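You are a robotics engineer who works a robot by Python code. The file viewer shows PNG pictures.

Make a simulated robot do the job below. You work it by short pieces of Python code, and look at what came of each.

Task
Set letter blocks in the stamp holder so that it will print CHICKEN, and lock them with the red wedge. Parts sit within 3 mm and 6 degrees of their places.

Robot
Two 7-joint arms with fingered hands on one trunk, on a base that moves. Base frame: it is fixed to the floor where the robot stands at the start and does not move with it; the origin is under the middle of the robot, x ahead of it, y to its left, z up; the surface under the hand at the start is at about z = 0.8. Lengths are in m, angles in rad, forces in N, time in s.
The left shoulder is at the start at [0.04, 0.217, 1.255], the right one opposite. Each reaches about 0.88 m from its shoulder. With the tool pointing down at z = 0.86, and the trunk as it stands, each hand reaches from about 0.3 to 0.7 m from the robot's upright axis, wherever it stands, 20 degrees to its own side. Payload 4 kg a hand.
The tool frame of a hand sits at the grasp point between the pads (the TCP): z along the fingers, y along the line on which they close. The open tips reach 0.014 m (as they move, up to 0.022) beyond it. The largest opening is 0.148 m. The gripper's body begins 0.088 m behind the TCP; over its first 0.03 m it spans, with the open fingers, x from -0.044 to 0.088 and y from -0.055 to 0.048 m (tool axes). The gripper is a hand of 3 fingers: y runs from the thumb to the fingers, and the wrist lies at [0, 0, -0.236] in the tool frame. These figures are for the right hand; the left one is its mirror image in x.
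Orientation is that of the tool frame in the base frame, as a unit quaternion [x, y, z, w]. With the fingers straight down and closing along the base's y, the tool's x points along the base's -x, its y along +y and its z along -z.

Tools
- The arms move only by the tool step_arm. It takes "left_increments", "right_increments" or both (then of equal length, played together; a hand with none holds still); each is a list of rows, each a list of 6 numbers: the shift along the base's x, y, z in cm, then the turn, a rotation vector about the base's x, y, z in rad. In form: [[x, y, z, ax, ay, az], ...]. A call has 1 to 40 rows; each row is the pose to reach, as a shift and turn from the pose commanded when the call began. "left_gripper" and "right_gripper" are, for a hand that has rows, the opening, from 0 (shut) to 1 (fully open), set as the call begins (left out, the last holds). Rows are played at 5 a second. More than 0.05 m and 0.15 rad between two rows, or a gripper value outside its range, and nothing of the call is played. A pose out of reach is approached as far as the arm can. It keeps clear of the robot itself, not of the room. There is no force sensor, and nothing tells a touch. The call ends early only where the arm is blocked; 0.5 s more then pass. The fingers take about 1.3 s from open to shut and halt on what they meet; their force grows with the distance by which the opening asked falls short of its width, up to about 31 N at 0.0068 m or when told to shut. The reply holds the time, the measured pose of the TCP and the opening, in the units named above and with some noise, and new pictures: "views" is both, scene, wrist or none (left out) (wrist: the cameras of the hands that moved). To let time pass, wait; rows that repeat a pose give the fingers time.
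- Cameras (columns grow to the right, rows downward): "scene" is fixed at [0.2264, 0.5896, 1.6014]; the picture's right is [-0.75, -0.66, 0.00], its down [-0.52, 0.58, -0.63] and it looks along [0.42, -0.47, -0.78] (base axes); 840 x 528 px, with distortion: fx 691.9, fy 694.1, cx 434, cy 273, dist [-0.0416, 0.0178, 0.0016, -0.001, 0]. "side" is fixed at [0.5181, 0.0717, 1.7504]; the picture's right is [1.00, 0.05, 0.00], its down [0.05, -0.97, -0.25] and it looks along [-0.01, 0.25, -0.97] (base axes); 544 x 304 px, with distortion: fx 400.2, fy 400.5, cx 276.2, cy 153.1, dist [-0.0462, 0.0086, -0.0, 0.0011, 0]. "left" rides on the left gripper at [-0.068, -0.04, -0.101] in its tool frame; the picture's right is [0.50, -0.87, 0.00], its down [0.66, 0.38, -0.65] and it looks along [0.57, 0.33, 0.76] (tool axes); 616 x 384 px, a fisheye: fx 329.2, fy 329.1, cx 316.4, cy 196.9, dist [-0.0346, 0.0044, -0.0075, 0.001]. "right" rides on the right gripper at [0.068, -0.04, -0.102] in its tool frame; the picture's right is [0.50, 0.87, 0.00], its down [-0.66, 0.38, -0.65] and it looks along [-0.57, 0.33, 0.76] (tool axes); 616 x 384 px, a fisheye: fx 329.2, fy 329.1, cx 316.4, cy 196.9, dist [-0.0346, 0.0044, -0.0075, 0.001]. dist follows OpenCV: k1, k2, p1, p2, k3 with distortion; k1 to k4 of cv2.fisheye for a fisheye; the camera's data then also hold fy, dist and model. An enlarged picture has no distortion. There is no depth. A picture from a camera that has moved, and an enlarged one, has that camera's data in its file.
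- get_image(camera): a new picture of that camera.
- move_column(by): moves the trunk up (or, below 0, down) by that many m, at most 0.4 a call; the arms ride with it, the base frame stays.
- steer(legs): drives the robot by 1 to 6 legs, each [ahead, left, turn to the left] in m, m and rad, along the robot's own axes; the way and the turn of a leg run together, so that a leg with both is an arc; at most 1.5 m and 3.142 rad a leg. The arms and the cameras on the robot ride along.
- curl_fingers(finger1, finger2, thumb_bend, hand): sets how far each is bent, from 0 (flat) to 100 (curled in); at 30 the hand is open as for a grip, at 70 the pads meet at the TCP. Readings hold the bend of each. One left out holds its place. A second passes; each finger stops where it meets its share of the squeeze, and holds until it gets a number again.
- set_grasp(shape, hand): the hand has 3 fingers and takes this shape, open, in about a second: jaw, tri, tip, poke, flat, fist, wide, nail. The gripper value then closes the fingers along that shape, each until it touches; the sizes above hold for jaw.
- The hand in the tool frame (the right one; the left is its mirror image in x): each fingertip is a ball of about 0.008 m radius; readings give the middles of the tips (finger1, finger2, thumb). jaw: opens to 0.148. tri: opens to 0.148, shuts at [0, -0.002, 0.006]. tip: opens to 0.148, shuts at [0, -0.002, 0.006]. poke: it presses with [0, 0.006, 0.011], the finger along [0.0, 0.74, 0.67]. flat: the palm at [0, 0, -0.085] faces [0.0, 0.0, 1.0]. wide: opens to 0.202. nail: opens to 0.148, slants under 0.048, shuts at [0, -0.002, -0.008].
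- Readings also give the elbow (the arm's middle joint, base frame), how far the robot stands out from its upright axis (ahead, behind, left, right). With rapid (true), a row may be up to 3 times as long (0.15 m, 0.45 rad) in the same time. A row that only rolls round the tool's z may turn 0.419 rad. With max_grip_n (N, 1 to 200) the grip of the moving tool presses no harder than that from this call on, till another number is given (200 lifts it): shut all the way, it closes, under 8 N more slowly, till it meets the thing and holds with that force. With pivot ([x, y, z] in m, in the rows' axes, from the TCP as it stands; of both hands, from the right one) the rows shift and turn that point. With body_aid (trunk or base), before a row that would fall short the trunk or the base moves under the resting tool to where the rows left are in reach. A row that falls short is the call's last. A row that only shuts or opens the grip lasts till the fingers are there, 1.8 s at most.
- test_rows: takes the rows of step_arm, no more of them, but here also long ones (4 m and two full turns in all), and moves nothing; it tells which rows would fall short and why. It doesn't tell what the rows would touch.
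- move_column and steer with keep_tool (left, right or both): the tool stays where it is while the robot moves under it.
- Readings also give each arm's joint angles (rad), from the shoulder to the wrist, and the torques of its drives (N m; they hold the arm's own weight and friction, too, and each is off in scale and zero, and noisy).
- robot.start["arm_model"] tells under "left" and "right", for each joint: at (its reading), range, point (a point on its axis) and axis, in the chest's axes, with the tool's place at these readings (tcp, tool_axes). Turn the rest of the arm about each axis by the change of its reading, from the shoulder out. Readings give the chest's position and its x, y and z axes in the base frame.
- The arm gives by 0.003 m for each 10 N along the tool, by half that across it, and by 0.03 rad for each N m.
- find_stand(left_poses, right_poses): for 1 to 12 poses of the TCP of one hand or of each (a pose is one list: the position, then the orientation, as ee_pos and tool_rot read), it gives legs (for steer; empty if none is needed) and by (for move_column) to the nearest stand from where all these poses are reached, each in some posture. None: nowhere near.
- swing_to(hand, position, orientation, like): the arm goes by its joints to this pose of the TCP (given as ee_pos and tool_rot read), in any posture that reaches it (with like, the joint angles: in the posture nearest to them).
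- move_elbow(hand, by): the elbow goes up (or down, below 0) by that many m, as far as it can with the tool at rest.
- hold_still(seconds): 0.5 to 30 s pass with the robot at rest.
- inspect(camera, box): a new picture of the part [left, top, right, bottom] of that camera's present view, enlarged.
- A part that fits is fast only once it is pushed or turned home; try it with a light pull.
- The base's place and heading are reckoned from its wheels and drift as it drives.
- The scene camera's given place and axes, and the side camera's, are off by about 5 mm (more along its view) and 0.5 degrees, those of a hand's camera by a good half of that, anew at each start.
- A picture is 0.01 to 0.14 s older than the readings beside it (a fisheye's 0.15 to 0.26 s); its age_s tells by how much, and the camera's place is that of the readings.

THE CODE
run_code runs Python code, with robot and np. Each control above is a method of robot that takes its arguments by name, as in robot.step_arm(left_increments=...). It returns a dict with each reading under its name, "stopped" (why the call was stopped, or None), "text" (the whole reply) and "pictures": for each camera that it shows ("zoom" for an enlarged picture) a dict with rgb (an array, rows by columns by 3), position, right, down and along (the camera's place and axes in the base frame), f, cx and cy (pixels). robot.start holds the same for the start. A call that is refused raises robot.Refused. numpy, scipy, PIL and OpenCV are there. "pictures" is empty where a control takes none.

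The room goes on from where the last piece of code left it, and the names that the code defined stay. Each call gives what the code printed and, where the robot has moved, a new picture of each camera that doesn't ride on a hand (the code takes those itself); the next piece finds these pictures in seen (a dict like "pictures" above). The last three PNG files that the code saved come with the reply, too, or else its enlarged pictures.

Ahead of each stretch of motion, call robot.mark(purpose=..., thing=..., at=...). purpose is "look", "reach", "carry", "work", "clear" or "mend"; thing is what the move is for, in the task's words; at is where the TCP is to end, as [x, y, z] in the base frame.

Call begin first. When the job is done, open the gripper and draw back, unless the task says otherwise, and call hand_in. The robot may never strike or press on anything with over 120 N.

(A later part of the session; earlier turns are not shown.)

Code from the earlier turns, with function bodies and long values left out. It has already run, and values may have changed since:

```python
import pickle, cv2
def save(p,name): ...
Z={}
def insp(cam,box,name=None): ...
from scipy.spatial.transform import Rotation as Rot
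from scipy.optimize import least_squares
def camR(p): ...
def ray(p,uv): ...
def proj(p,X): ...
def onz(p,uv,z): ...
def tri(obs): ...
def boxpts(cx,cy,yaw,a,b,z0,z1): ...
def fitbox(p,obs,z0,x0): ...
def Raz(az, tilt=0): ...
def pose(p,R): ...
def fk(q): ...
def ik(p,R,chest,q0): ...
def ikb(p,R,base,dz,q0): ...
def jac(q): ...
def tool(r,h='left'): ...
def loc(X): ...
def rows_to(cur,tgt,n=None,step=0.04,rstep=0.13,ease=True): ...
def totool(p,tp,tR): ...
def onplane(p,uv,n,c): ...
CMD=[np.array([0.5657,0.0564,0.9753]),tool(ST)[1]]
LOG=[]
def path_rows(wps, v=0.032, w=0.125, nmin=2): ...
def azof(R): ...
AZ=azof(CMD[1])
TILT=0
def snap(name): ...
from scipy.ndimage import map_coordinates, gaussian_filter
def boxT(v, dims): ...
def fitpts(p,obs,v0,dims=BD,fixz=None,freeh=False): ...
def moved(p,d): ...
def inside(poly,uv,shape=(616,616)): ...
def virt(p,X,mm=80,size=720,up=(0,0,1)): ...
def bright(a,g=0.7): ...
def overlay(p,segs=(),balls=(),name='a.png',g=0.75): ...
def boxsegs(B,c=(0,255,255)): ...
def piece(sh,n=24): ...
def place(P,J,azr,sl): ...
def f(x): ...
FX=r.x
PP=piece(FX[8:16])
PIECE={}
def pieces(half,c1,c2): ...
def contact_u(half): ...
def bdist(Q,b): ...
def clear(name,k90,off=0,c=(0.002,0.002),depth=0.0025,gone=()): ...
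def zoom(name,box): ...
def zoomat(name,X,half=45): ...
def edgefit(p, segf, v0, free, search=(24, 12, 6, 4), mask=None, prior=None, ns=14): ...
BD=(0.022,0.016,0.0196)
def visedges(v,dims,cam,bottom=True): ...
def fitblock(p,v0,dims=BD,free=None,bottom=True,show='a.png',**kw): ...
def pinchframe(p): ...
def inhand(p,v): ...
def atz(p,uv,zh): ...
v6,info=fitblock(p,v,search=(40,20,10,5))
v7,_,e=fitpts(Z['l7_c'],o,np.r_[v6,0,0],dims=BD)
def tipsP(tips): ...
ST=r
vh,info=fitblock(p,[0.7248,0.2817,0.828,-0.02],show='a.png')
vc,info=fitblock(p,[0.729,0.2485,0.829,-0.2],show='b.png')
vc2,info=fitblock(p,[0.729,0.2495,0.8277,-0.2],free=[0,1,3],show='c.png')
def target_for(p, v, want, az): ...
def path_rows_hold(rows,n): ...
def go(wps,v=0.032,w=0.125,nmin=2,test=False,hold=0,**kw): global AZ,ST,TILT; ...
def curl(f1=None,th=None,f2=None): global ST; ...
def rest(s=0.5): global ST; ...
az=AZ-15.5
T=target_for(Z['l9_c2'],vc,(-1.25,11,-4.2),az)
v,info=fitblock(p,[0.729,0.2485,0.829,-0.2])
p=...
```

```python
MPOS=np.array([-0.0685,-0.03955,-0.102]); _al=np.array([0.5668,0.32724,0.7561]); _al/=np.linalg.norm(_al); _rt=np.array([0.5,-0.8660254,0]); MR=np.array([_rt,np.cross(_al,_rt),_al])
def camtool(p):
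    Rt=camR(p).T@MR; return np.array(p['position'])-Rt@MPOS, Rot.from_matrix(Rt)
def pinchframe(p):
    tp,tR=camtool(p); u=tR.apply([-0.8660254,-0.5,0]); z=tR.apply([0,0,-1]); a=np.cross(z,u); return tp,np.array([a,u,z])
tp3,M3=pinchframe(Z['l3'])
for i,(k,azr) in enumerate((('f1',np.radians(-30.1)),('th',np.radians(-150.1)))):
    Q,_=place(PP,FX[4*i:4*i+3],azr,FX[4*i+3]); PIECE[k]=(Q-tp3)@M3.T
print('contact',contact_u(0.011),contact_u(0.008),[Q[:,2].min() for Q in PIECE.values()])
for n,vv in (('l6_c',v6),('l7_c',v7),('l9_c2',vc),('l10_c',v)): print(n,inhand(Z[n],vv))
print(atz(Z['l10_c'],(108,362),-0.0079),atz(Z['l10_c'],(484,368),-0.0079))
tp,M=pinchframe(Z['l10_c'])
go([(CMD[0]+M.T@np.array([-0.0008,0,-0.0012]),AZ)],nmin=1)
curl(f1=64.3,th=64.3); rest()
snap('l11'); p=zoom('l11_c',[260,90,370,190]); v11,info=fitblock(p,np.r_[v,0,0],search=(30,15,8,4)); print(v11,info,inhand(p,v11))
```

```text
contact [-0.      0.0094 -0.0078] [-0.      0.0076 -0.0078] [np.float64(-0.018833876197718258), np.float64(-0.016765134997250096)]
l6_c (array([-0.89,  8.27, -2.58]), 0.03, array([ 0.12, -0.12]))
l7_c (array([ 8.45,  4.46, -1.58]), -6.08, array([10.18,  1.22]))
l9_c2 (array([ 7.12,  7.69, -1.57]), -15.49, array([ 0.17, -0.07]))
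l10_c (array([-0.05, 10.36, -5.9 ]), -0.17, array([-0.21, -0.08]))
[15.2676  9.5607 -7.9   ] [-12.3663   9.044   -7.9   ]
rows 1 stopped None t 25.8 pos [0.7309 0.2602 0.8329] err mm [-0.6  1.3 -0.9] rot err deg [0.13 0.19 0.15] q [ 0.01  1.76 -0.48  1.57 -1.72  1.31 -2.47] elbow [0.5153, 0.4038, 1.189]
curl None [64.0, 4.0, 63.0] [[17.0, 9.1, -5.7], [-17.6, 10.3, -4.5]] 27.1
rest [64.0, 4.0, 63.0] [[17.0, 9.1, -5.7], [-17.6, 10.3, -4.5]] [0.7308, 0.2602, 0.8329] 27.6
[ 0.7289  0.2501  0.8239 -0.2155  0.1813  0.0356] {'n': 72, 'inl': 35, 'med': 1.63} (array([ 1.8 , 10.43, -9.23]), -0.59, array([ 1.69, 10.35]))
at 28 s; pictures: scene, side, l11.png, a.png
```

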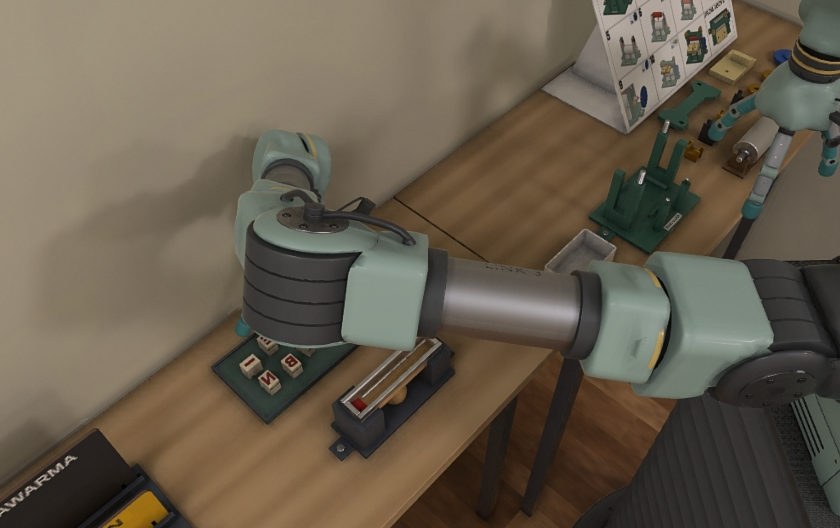

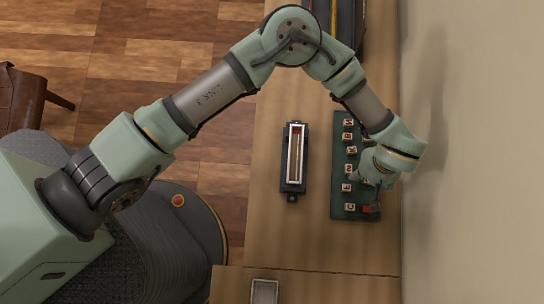

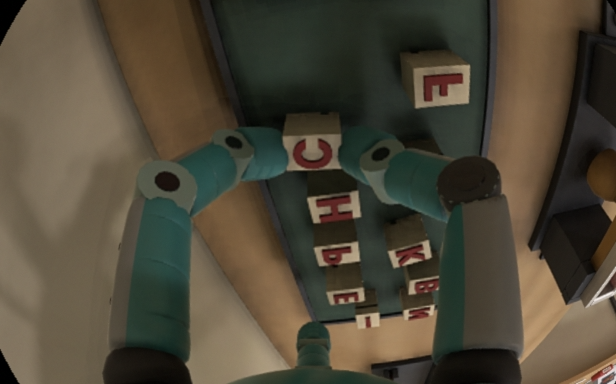

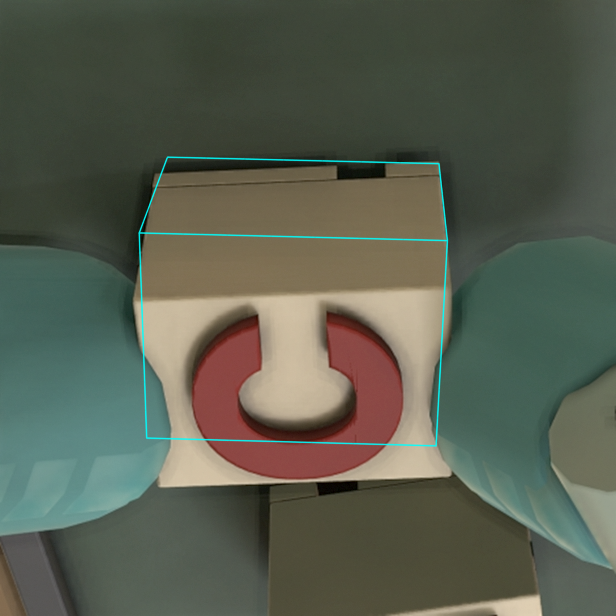

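```python
def handcam(p):
    tp,M=pinchframe(p); q=dict(p); q['position']=M@(p['position']-tp)
    for k in ('right','down','along'): q[k]=M@np.array(p[k],float)
    return q
def edgescore(G,p,segs,ns=16):
    ts=np.linspace(0.06,0.94,ns); X=np.concatenate([a+np.outer(ts,b-a) for a,b in segs]); uv=proj(p,X)
    return np.minimum(map_coordinates(G,[uv[:,1],uv[:,0]],order=1,mode='constant'),np.percentile(G,97)).mean()
def gradmap(p,s=2.5):
    img=np.sqrt(p['rgb'].astype(float)+4); g=0
    for c in range(3):
        a=gaussian_filter(img[...,c],s); gy,gx=np.gradient(a); g=g+gx**2+gy**2
    return np.sqrt(g)
def fitrobust(p,v0,dims=BD,spread=(0.002,0.002,0.001,0.05,0.06,0.04),n=1500,keep=5,show='a.png',bottom=True):
    v0=np.array(v0,float); E=visedges(v0,dims,p['position'],bottom); G=gradmap(p,3.5); cap=np.percentile(G,95); G=np.minimum(G,cap); rs=np.random.RandomState(0)
    ts=np.linspace(0.06,0.94,12); K=np.array([[k[0]*dims[0]/2,k[1]*dims[1]/2,0 if k[2]=='t' else -dims[2]] for e in E for k in e]).reshape(-1,2,3)
    L=(K[:,:1]+(K[:,1:]-K[:,:1])*ts[None,:,None]).reshape(-1,3); C=v0+rs.randn(n,len(v0))*np.array(spread)[:len(v0)]; C[0]=v0
    R=Rot.from_euler('z',C[:,3:4])
    if len(v0)>4: R=R*Rot.from_rotvec(np.c_[C[:,4:6],np.zeros(n)])
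    X=np.einsum('nij,mj->nmi',R.as_matrix(),L)+C[:,None,:3]; uv=proj(p,X.reshape(-1,3))
    sc=map_coordinates(G,[uv[:,1],uv[:,0]],order=1,mode='constant').reshape(n,-1).mean(1); best=None
    for i in np.argsort(-sc)[:keep]:
        v,info=fitblock(p,C[i],dims,search=(14,7,4),show=None,bottom=bottom)
        if best is None or (info['inl'],-info['med'])>(best[1]['inl'],-best[1]['med']): best=(v,info)
    if show: B=boxT(best[0],dims); overlay(p,[(B(a),B(b)) for a,b in E],name=show)
    return best
def fmt(v): return 'pos mm %s yaw %.2f tilt %s'%((v[:3]*1000).round(2),np.degrees(v[3]),np.degrees(v[4:]).round(2))
hv,info=fitrobust(handcam(Z['l11_c']),[0.0015,0.009,-0.005,0,0,0],show='a.png'); print(fmt(hv),info)
robot.mark(purpose='carry',thing='first letter block C',at=[0.553,0.228,0.885])
go([(CMD[0]+[0,0,0.03],AZ)],v=0.01,hold=1)
snap('l12'); p=zoom('l12_c',[260,90,370,190]); hv2,info=fitrobust(handcam(p),hv,show='b.png'); print(fmt(hv2),info,tipsP(ST['left_fingertips']))
```

```text
pos mm [ 1.3   9.25 -4.4 ] yaw -3.00 tilt [-0.52  0.51] {'n': 82, 'inl': 75, 'med': 0.28}
rows 7 stopped None t 29.4 pos [0.7329 0.2595 0.8646] err mm [1.4 0.6 0.8] rot err deg [0.13 0.19 0.15] q [ 0.04  1.82 -0.47  1.58 -1.68  1.36 -2.5 ] elbow [0.5169, 0.4031, 1.2079]
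pos mm [ 1.29  9.13 -4.57] yaw -2.95 tilt [-0.46  0.51] {'n': 77, 'inl': 69, 'med': 0.45} [[  17.     9.1   -5.7]
 [   0.3 -109.3   12. ]
 [ -17.6   10.3   -4.5]]
at 29 s; pictures: scene, side, a.png, l12.png, b.png
```

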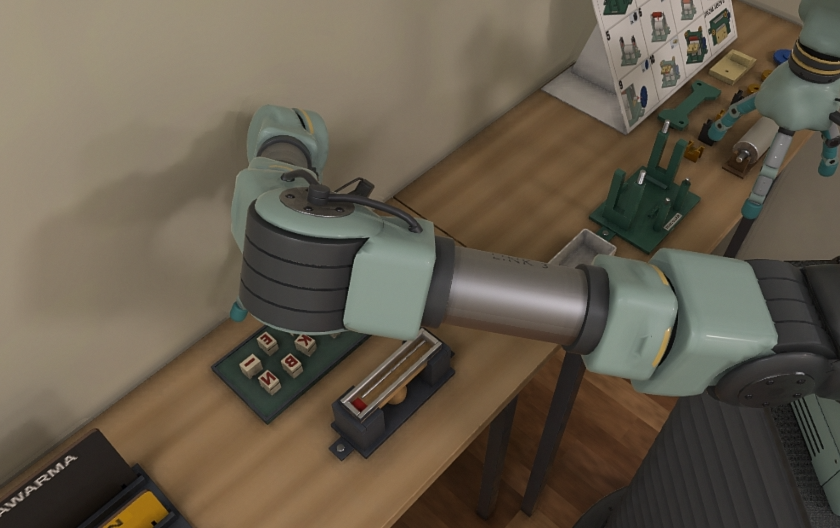

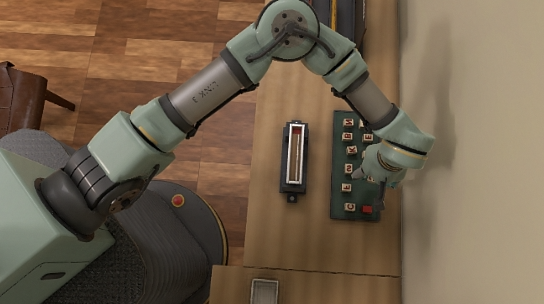

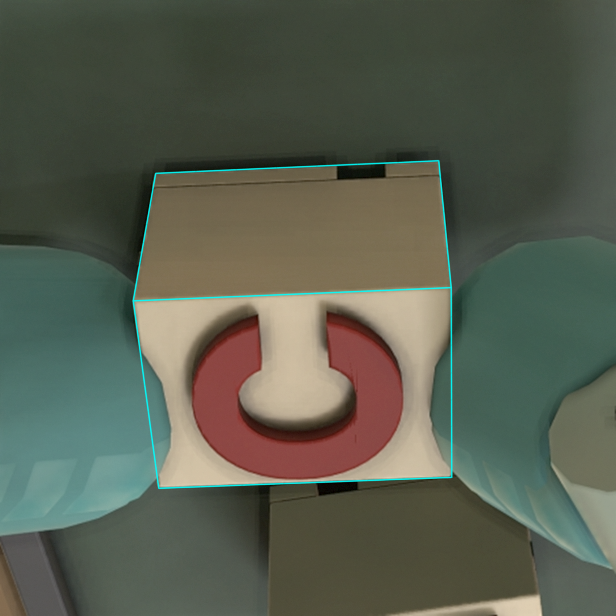

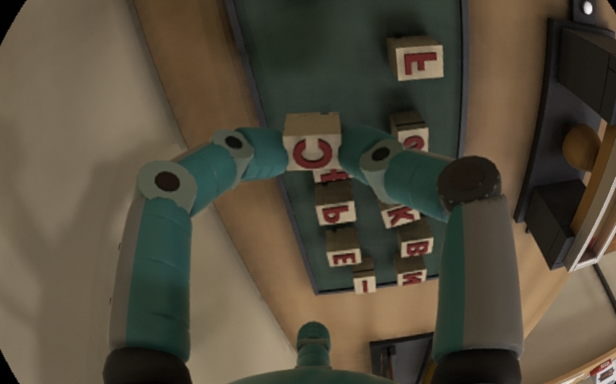

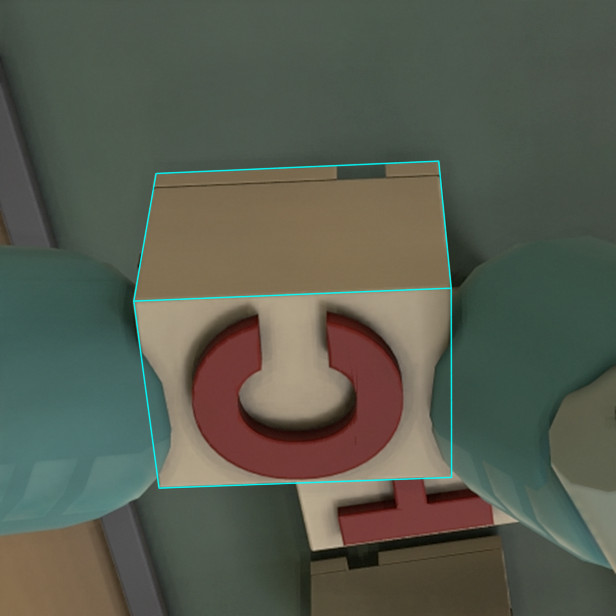

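```python
wp=[([0.69,0.255,0.915],-85),([0.60,0.25,0.93],0),([0.552,0.240,0.910],85.7)]
go(wp,test=True)
go(wp,hold=1)
snap('l13'); p=zoom('l13_c',[260,90,370,190]); hv3,info=fitrobust(handcam(p),hv,show='a.png'); print(fmt(hv3),info)
p=zoom('l13_h',[230,0,400,170]); save(p,'b.png')
```

```text
29 left hand would fall short: row 28, 29 (row 28: joint 7 at its end (1 is at the shoulder); short by 0.002 m and 2.025 rad; another posture of the arm reaches the last pose; with body_aid the robot looks for a place from which the rows are in reach)
left fingertips at the last pose, as now bent (base frame): [[0.535, 0.25, 0.904], [0.543, 0.131, 0.922], [0.569, 0.249, 0.905]]
rows 30 stopped None t 35.7 pos [0.5501 0.2412 0.9084] err mm [-1.9  1.2 -1.6] rot err deg [-0.11  0.47  0.03] q [ 0.51  2.12 -0.93  2.33 -1.74  1.18  1.29] elbow [0.4247, 0.4461, 1.2908]
pos mm [ 1.35  8.76 -5.05] yaw -3.14 tilt [0.12 0.55] {'n': 78, 'inl': 72, 'med': 0.46}
at 36 s; pictures: scene, side, l13.png, a.png, b.png
```

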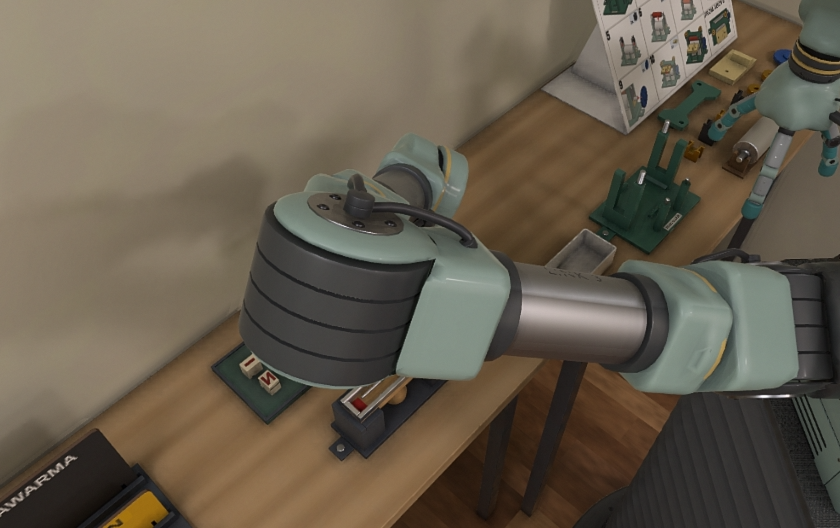

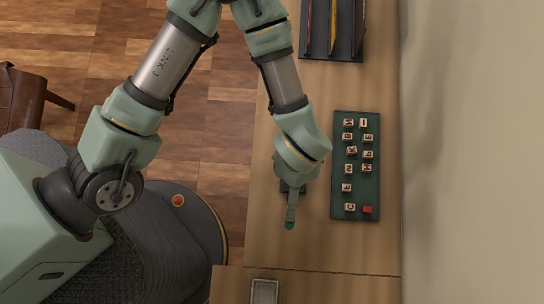

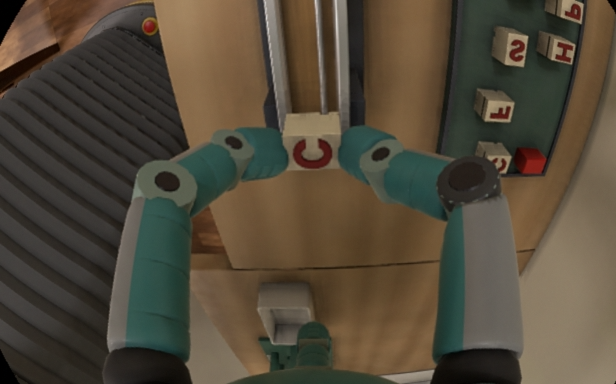

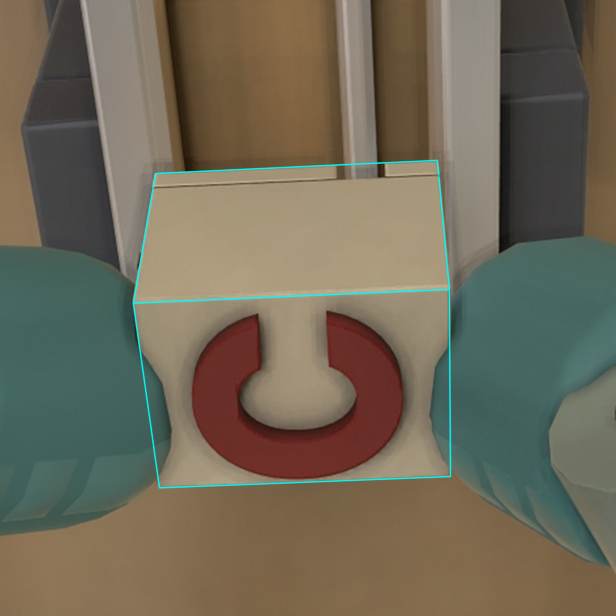

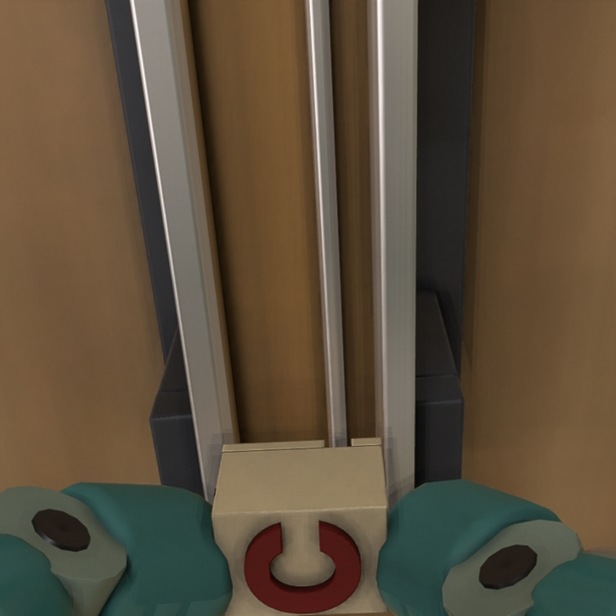

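```python
# bundle adjustment in the holder's frame (mm): origin at the outer -y end, middle, wall top
cams={'c':['c_h2','c_h3'],'l':['l1_h'],'r':['r_h']}
H0=np.array([0.5525,0.2275,0.871]); Hyaw=np.radians(-1.1)
def H2W(X): return H0+Rot.from_euler('z',Hyaw).apply(np.array(X,float)/1000)
names=['W','L','lipx','lipy','lipz','lipy2','ribx','riby','ribz','redy','wi','endy','floor']
x0=[17.2,140.3,26,24,-7,116,5,118,-8,120.6,12.5,5,-10.5]
def obsl(m): 
    W,L=m['W'],m['L']
    return [('c_h2',(W,0,0),(387,81)),('c_h2',(-W,0,0),(597,243)),('c_h3',(W,L,0),(212,268)),('c_h3',(-W,L,0),(425,457)),
    ('l1_h',(W,0,0),(246,68)),('l1_h',(-W,0,0),(469,102)),('l1_h',(W,L,0),(122,536)),('l1_h',(-W,L,0),(300,558)),
    ('r_h',(W,L,0),(468,539)),('r_h',(-W,L,0),(545,477)),('r_h',(W,0,0),(103,371)),('r_h',(-W,0,0),(176,294)),
    ('c_h2',(m['lipx'],m['lipy'],m['lipz']),(178,230)),('c_h2',(-m['lipx'],m['lipy'],m['lipz']),(490,479)),
    ('l1_h',(m['lipx'],m['lipy'],m['lipz']),(170,120)),('l1_h',(-m['lipx'],m['lipy'],m['lipz']),(483,166)),('r_h',(-m['lipx'],m['lipy'],m['lipz']),(268,291)),
    ('c_h3',(m['lipx'],m['lipy2'],m['lipz']),(347,107)),('c_h3',(-m['lipx'],m['lipy2'],m['lipz']),(663,383)),('r_h',(-m['lipx'],m['lipy2'],m['lipz']),(490,400)),
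    ('c_h3',(m['ribx'],m['riby'],m['ribz']),(438,233)),('l1_h',(m['ribx'],m['riby'],m['ribz']),(208,448)),('r_h',(m['ribx'],m['riby'],m['ribz']),(435,473)),
    ('c_h2',(m['wi'],0,0),(416,103)),('c_h2',(-m['wi'],0,0),(568,222)),('l1_h',(m['wi'],0,0),(277,72)),('l1_h',(-m['wi'],0,0),(438,98)),('l1_h',(m['wi'],L,0),(147,539)),('l1_h',(-m['wi'],L,0),(276,555)),
    ('c_h3',(-W,L,m['floor']),(427,500)),('c_h2',(-W,0,m['floor']),(595,292)),('l1_h',(W,0,m['floor']),(251,14)),('r_h',(-W,0,m['floor']),(173,272))]
def f(x):
    m=dict(zip(names,x)); D={'c':x[-18:-12],'l':x[-12:-6],'r':x[-6:]}; res=[]
    for n,X,uv in obsl(m): res+=list((proj(moved(Z[n],D[n[0]]),H2W(X))[0]-uv)/1.5)
    for d in D.values(): res+=list(d[:3]/0.005)+list(d[3:]/0.008)
    res+=[(m['redy']-120.6),(m['endy']-5)]
    return np.array(res)
r=least_squares(f,np.r_[x0,np.zeros(18)],x_scale=np.r_[np.ones(len(x0)),np.ones(18)*0.002],loss='soft_l1'); HM=dict(zip(names,r.x)); print({k:round(v,2) for k,v in HM.items()}); print((r.fun*1.5).round(0)[:66]); print(r.x[-18:].reshape(3,6))
HD={'c':r.x[-18:-12],'l':r.x[-12:-6],'r':r.x[-6:]}
def W2H(X): return Rot.from_euler('z',-Hyaw).apply(X-H0)*1000
q=moved(Z['c_h2'],HD['c']); q3=moved(Z['c_h3'],HD['c']); ql=moved(Z['l1_h'],HD['l'])
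print('end wall top inner',W2H(onz(q,(393,133),0.871)),W2H(onz(q,(529,241),0.871)),W2H(onz(q3,(281,270),0.871)),W2H(onz(q3,(420,391),0.871)))
fz=0.871+HM['floor']/1000
print('floor corner',W2H(onz(q,(385,178),fz)),'red',W2H(onz(q3,(397,234),fz)),W2H(onz(ql,(184,438),fz)),W2H(onz(ql,(283,451),fz)),W2H(onz(ql,(172,476),fz)),W2H(onz(ql,(275,487),fz)))
```

```text
{'W': np.float64(17.05), 'L': np.float64(140.43), 'lipx': np.float64(25.69), 'lipy': np.float64(27.75), 'lipz': np.float64(-10.28), 'lipy2': np.float64(112.7), 'ribx': np.float64(4.92), 'riby': np.float64(117.85), 'ribz': np.float64(-7.2), 'redy': np.float64(120.6), 'wi': np.float64(12.37), 'endy': np.float64(5.0), 'floor': np.float64(-10.41)}
[ 0.  1. -0.  1. -0.  0. -3. -0. -1. -1.  0.  1.  1.  0. -0. -0. -1.  0.  1. -2.  1.  1.  0.  1. -0. -0.  1.  1. -1. -1. -1.  1.  1. -1.  1.  1. -1. -2.  0.
  1. -0.  0.  1. -0. -1.  1. -0.  0. -0. -1. -0.  0.  1. -0.  0.  0. -0. -0.  2. -0.  1. -1.  1.  0. -1. -1.]
[[ 0.005   0.001  -0.0011 -0.0003  0.0056 -0.002 ]
 [ 0.0033  0.0005  0.0008 -0.006   0.0035  0.0063]
 [-0.0008 -0.0013  0.0031  0.0001 -0.0042 -0.0041]]
end wall top inner [11.4428  4.9551 -0.    ] [-10.9077   5.1894   0.    ] [ 11.2057 135.3135   0.    ] [-11.0842 135.0777   0.    ]
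floor corner [ 12.5236   5.35   -10.4082] red [  9.7186 120.0529 -10.4082] [  9.4234 121.0112 -10.4082] [ -9.4549 121.1183 -10.4082] [  9.6634 135.0141 -10.4082] [-10.2522 134.3266 -10.4082]
at 36 s; pictures: none, as the robot has not moved
```

```python
HW,HL,WI,LX,LY,LY2,LZ=17.05,140.4,12.37,25.7,27.75,112.7,-10.3
def hT(v): 
    R=Rot.from_euler('z',v[3]); return lambda X: np.array(v[:3])+R.apply(np.array(X,float)/1000)
def hsegs_all():
    S=[]
    for s in (1,-1):
        for y0,y1 in ((0,35),(35,70),(70,105),(105,HL)): S+=[((s*HW,y0,0),(s*HW,y1,0))]
        S+=[((s*(HW+2.5),LY,LZ),(s*LX,LY,LZ)),((s*LX,8,LZ),(s*LX,LY,LZ)),((s*(HW+2.5),LY2,LZ),(s*LX,LY2,LZ)),((s*LX,LY2,LZ),(s*LX,HL-8,LZ))]
    S+=[((-HW,0,0),(HW,0,0)),((-HW,HL,0),(HW,HL,0))]
    return S
def handmask(p,held=None):
    # pixels to skip: the teal/grey fingers and the held block
    a=p['rgb'].astype(float); m=((a[...,1]>a[...,0]*1.18)&(a[...,2]>a[...,0]*1.08)).astype(np.uint8); m=cv2.morphologyEx(m,cv2.MORPH_OPEN,np.ones((5,5),np.uint8))
    for B,cam in (held or []):
        uv=proj(cam,[B((i,j,k)) for i in (1,-1) for j in (1,-1) for k in 'tb']); cv2.fillConvexPoly(m,cv2.convexHull(np.round(uv).astype(np.int32)),1)
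    return cv2.dilate(m,np.ones((15,15),np.uint8))>0
def fitholder(p,v0,held=None,show='b.png',search=(20,10,5,3),segs=None,extra=()):
    S=segs or hsegs_all(); m=handmask(p,held)
    def segf(v): T=hT(v); return [(T(a),T(b)) for a,b in S]
    # coarse search first
    G=gradmap(p,2.0); G=np.minimum(G,np.percentile(G,96)); G[m]=0; rs=np.random.RandomState(1); C=np.array(v0)+rs.randn(3000,4)*[0.002,0.002,0.0015,0.01]; C[0]=v0
    ts=np.linspace(0.05,0.95,8); L=np.concatenate([np.array(a)+np.outer(ts,np.array(b,float)-a) for a,b in S])/1000
    X=np.einsum('nij,mj->nmi',Rot.from_euler('z',C[:,3:4]).as_matrix(),L)+C[:,None,:3]; uv=proj(p,X.reshape(-1,3))
    sc=map_coordinates(G,[uv[:,1],uv[:,0]],order=1,mode='constant').reshape(len(C),-1).mean(1); best=None
    for i in np.argsort(-sc)[:4]:
        v,info=edgefit(p,segf,C[i],[0,1,2,3],search=(7,4,3),mask=lambda uv,X: not m[int(uv[1]),int(uv[0])],ns=10,prior=lambda v:(v[:3]-np.array(v0[:3]))/0.004)
        if best is None or (info['inl'],-info['med'])>(best[1]['inl'],-best[1]['med']): best=(v,info)
    v=best[0]
    if show:
        T=hT(v); ex=[(T((s*WI,0,0)),T((s*WI,HL,0)),(255,0,255)) for s in (1,-1)]+[(T((5,5.4,-7.5)),T((5,117.85,-7.5)),(255,255,0))]
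        overlay(p,segf(v)+ex+list(extra),name=show)
    return best
def rel(p,hv,H,dims=BD):
    # pose of the held block in the holder's frame (mm, deg)
    tp,M=pinchframe(p); B=boxT(hv,dims); Rh=Rot.from_euler('z',-H[3]); W=lambda k: Rh.apply(tp+M.T@B(k)-H[:3])*1000
    top=np.mean([W((i,j,'t')) for i in (1,-1) for j in (1,-1)],0); bot=np.mean([W((i,j,'b')) for i in (1,-1) for j in (1,-1)],0)
    ex=W((1,1,'t'))-W((-1,1,'t')); ex*=np.sign(ex[np.abs(ex).argmax()]); yaw=np.degrees(np.arctan2(ex[1],ex[0])); up=(top-bot)/np.linalg.norm(top-bot)
    return dict(top=top.round(2),bot=bot.round(2),yaw=round(yaw,2),lean=np.degrees(up[:2]).round(2))
p=Z['l13_h']; H,info=fitholder(p,np.r_[H0,Hyaw],held=[(boxT(hv3,BD),handcam(p))]); print(H,np.degrees(H[3]),info); print(rel(p,hv3,H))
```

```text
[ 0.5484  0.2233  0.872  -0.011 ] -0.6326429929015117 {'n': 68, 'inl': 67, 'med': 0.23}
{'top': array([ 0.16, 25.98, 33.64]), 'bot': array([ 0.16, 26.01, 14.04]), 'yaw': np.float64(-0.38), 'lean': array([-0.  , -0.06])}
at 36 s; pictures: b.png
```

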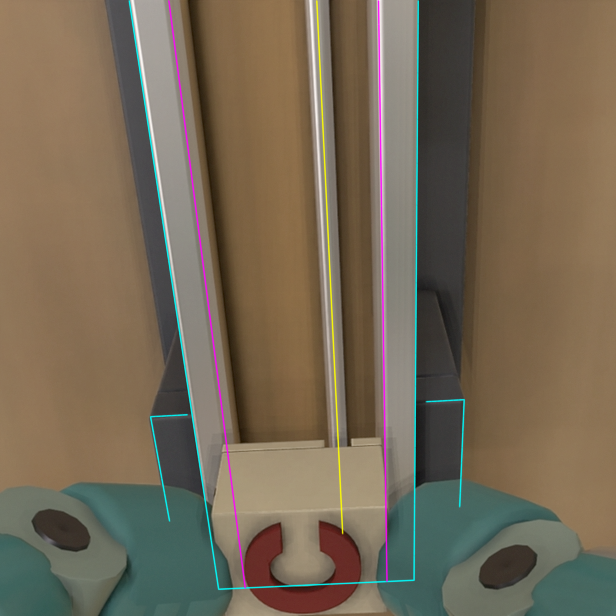

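```python
def look(tag,hv0,dims=BD,box=(230,0,400,170),H0_=None):
    global HV,HH,RL
    p=zoom(tag+'_c',[260,90,370,190]); HV,i1=fitrobust(handcam(p),hv0,dims,spread=(0.0007,0.0007,0.0005,0.02,0.03,0.02),n=500,keep=3,show='a.png',bottom=BOT)
    p=zoom(tag+'_h',box); HH,i2=fitholder(p,HH if H0_ is None else H0_,held=[(boxT(HV,dims),handcam(p))]); RL=rel(p,HV,HH,dims)
    print('in hand',fmt(HV),i1); print('holder',HH,i2); print(RL); return RL
def hstep(dx,dy,dz): return Rot.from_euler('z',HH[3]).apply([dx,dy,dz])/1000
HH=H; BOT=True
go([(CMD[0]+hstep(-0.16,-9.5,-11.5),AZ+0.4)],v=0.006,nmin=3,hold=2)
look('l14',hv3)
```

```text
rows 5 stopped None t 36.8 pos [0.5505 0.2318 0.8994] err mm [-1.2  1.3  0.9] rot err deg [-0.11  0.47 -0.37] q [ 0.48  2.08 -0.91  2.34 -1.79  1.18  1.35] elbow [0.4393, 0.4445, 1.2834]
in hand pos mm [ 1.35  8.78 -5.02] yaw -3.16 tilt [0.13 0.62] {'n': 80, 'inl': 69, 'med': 0.51}
holder [ 0.5486  0.2213  0.8705 -0.0272] {'n': 69, 'inl': 60, 'med': 0.26}
{'top': array([-1.18, 17.04, 23.25]), 'bot': array([-1.15, 17.07,  3.65]), 'yaw': np.float64(0.38), 'lean': array([-0.06, -0.08])}
at 37 s; pictures: scene, side, a.png, b.png
```

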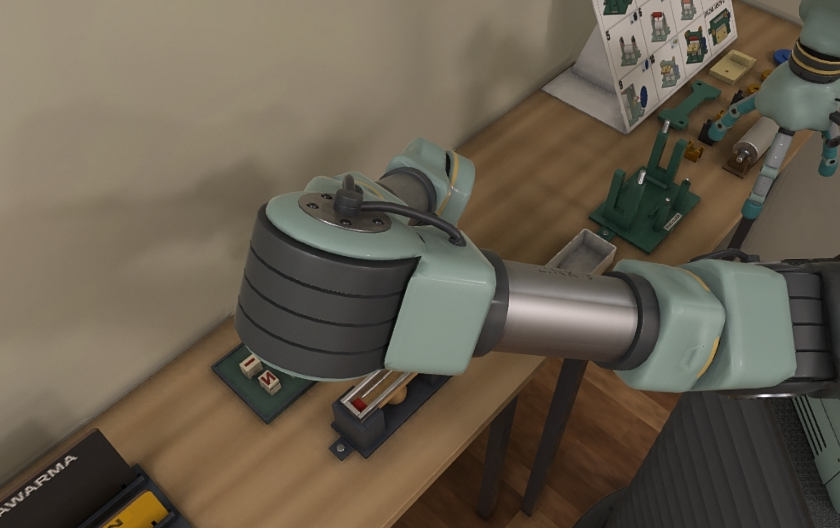

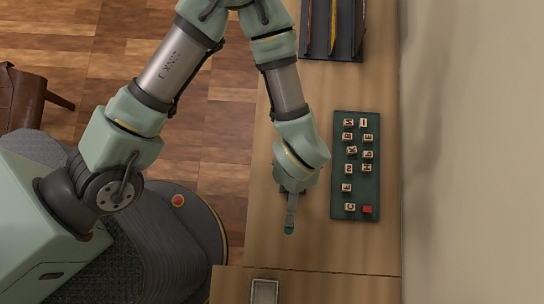

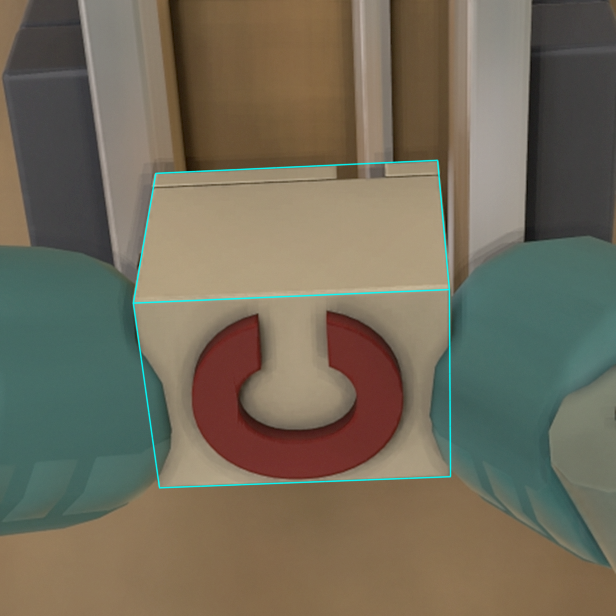

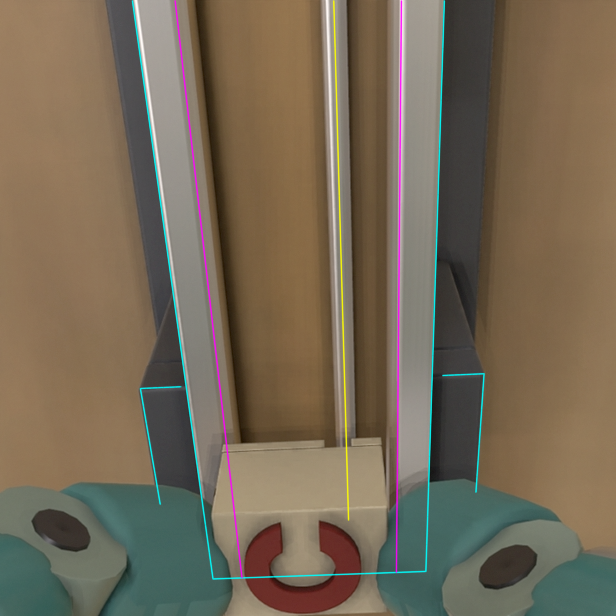

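```python
go([(CMD[0]+hstep(1.15,-0.5,-1.5),AZ-0.2,0,2),(CMD[0]+hstep(1.15,-0.8,-7),AZ-0.2,0,2)],v=0.006,hold=2)
look('l15',HV)
```

```text
rows 8 stopped None t 39.0 pos [0.5526 0.2303 0.8916] err mm [-0.3  0.6  0.1] rot err deg [-0.05  0.57 -0.17] q [ 0.47  2.06 -0.92  2.33 -1.81  1.17  1.35] elbow [0.4435, 0.4422, 1.2769]
in hand pos mm [ 1.5   8.66 -5.12] yaw -2.92 tilt [-0.14 -0.28] {'n': 81, 'inl': 73, 'med': 0.41}
holder [ 0.5497  0.2219  0.8702 -0.0239] {'n': 63, 'inl': 55, 'med': 0.34}
{'top': array([ 0.55, 16.32, 15.64]), 'bot': array([ 0.29, 16.26, -3.96]), 'yaw': np.float64(0.19), 'lean': array([0.78, 0.17])}
at 39 s; pictures: scene, side, a.png, b.png
```

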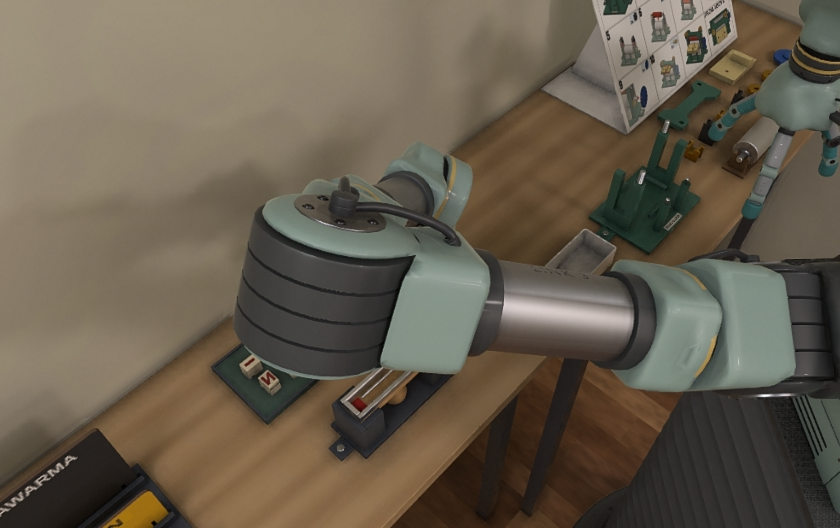

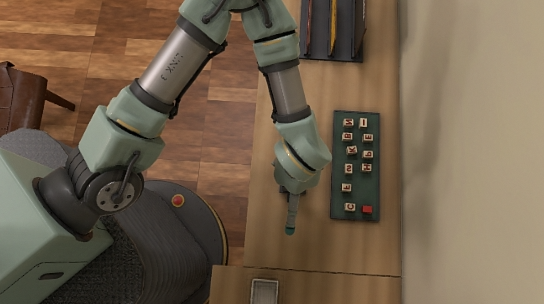

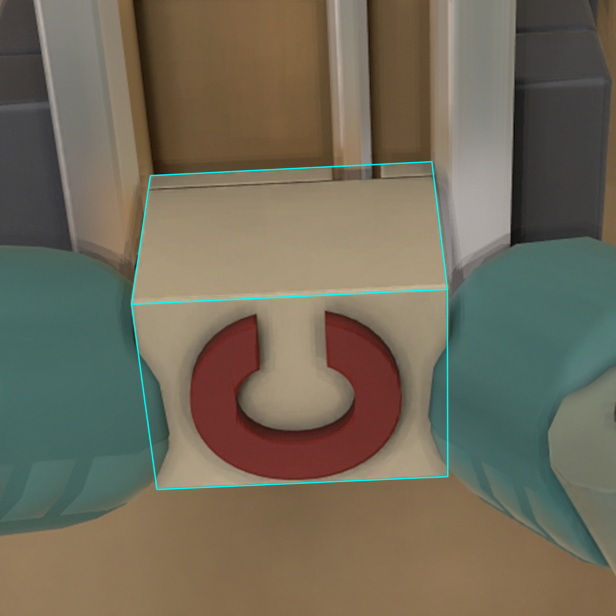

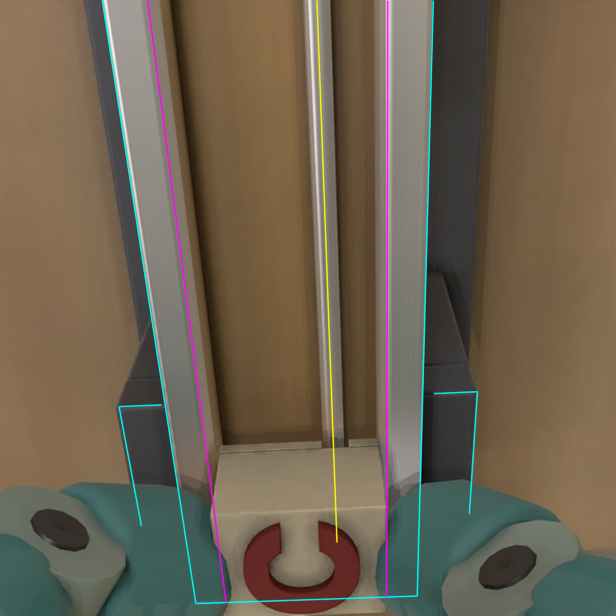

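```python
go([(CMD[0]+hstep(-0.4,-0.8,-3.0),AZ,0,1.5),(CMD[0]+hstep(-0.4,-2.7,-4.5),AZ,0,1.5)],v=0.006,hold=2)
look('l16',HV); print(tipsP(ST['left_fingertips']))
```

```text
rows 5 stopped None t 40.1 pos [0.5525 0.2281 0.8861] err mm [ 0.1  1.1 -0.9] rot err deg [-0.05  0.57 -0.17] q [ 0.46  2.05 -0.92  2.33 -1.82  1.17  1.37] elbow [0.4469, 0.4415, 1.272]
in hand pos mm [ 1.69  9.25 -4.53] yaw -2.99 tilt [ 0.75 -0.43] {'n': 82, 'inl': 72, 'med': 0.32}
holder [ 0.5484  0.2226  0.8702 -0.0339] {'n': 62, 'inl': 52, 'med': 0.58}
{'top': array([ 0.84, 14.57, 11.98]), 'bot': array([ 0.53, 14.82, -7.61]), 'yaw': np.float64(0.73), 'lean': array([ 0.93, -0.72])}
[[  17.     9.1   -5.7]
 [   0.3 -109.3   12. ]
 [ -17.6   10.3   -4.5]]
at 40 s; pictures: scene, side, a.png, b.png
```

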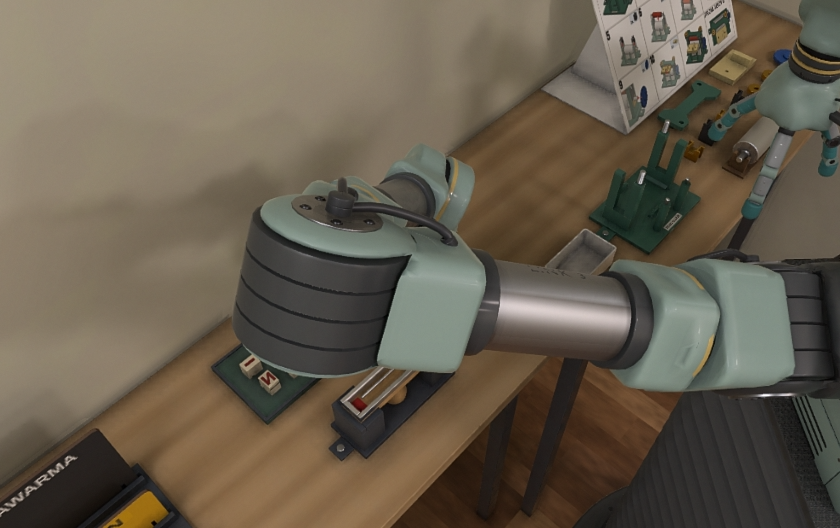

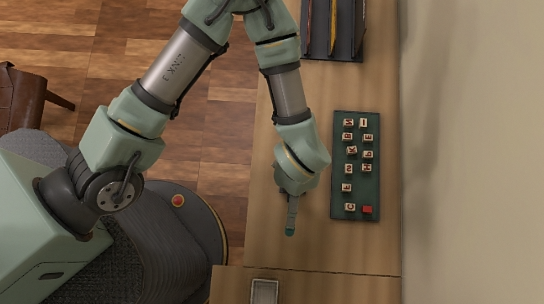

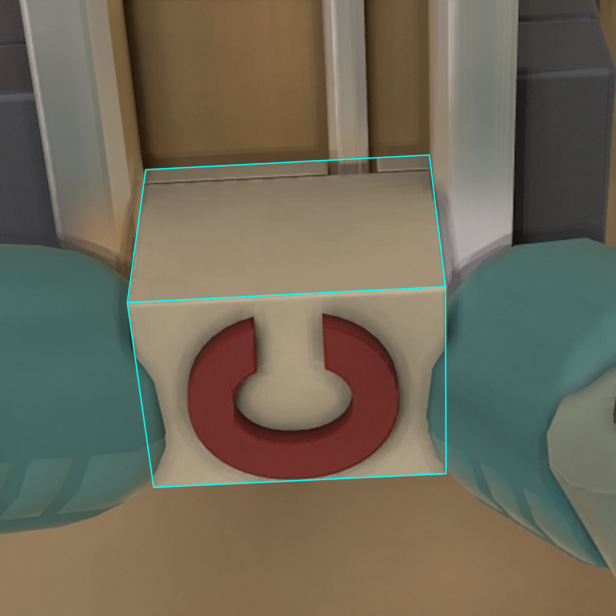

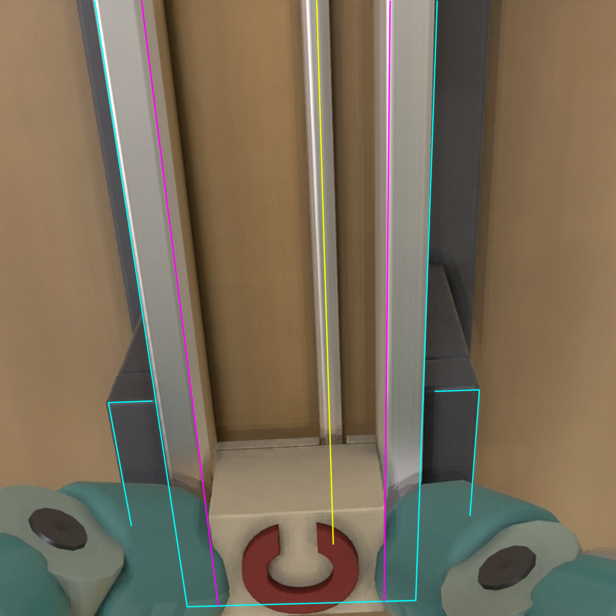

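```python
go([(CMD[0]+hstep(-0.5,-1.0,-2.2),AZ-0.3)],v=0.006,hold=2)
look('l17',HV); print(tipsP(ST['left_fingertips']))
```

```text
rows 4 stopped None t 41.8 pos [0.5495 0.2261 0.8847] err mm [-2.4  0.1 -0.1] rot err deg [-0.01  0.41  0.13] q [ 0.46  2.04 -0.91  2.34 -1.83  1.17  1.38] elbow [0.4479, 0.441, 1.2744]
in hand pos mm [ 0.42 10.51 -3.97] yaw -2.40 tilt [ 0.99 -0.87] {'n': 87, 'inl': 71, 'med': 0.29}
holder [ 0.5497  0.2232  0.8699 -0.0304] {'n': 61, 'inl': 54, 'med': 0.34}
{'top': array([ 0.65, 13.54, 11.78]), 'bot': array([ 0.21, 13.9 , -7.81]), 'yaw': np.float64(-0.09), 'lean': array([ 1.3 , -1.04])}
[[  16.1    8.4   -5. ]
 [   0.3 -109.3   12. ]
 [ -18.2   10.1   -4.9]]
at 42 s; pictures: scene, side, a.png, b.png
```

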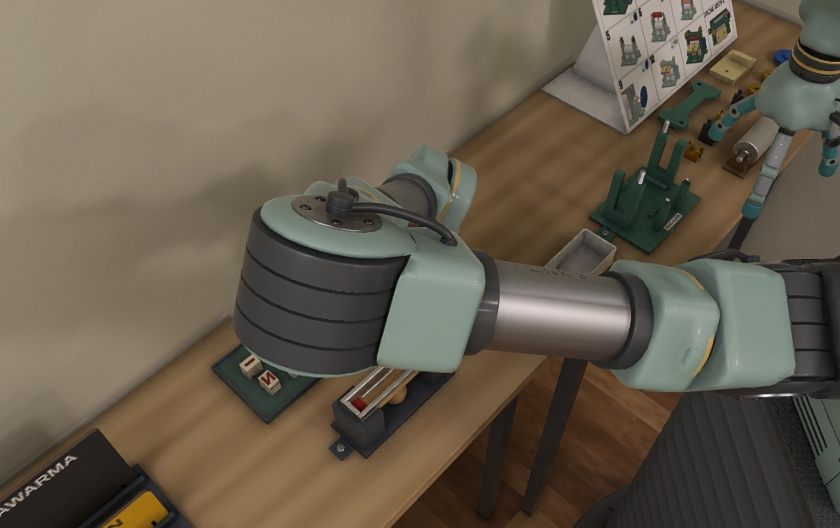

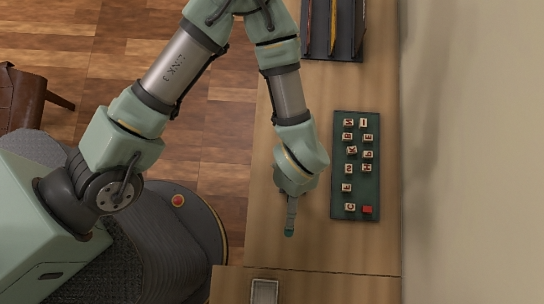

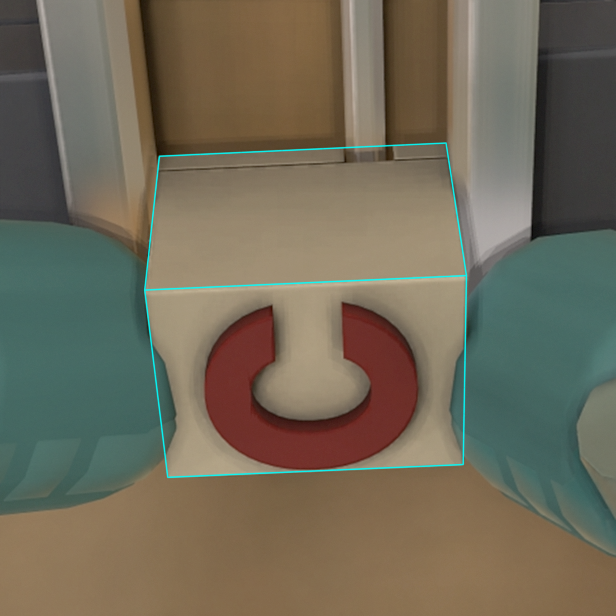

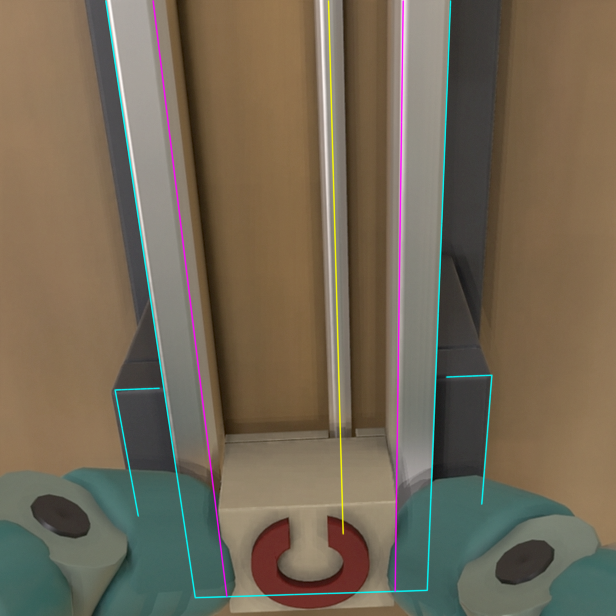

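```python
robot.mark(purpose='clear',thing='first letter block C',at=[float(x) for x in CMD[0]+[0,0,0.02]])
curl(f1=61,th=61)
look('l18',HV+[0,0,-0.0015,0,0,0])
```

```text
curl None [61.0, 4.0, 61.0] [[22.0, 12.5, -5.4], [-21.9, 13.1, -5.8]] 43.3
in hand pos mm [ 2.25 10.86 -3.46] yaw -1.82 tilt [-0.15  0.45] {'n': 97, 'inl': 91, 'med': 0.35}
holder [ 0.5482  0.2205  0.8699 -0.0332] {'n': 58, 'inl': 52, 'med': 0.43}
{'top': array([ 0.27, 14.58, 10.67]), 'bot': array([ 0.37, 14.5 , -8.93]), 'yaw': np.float64(-0.74), 'lean': array([-0.29,  0.23])}
at 43 s; pictures: scene, side, a.png, b.png
```

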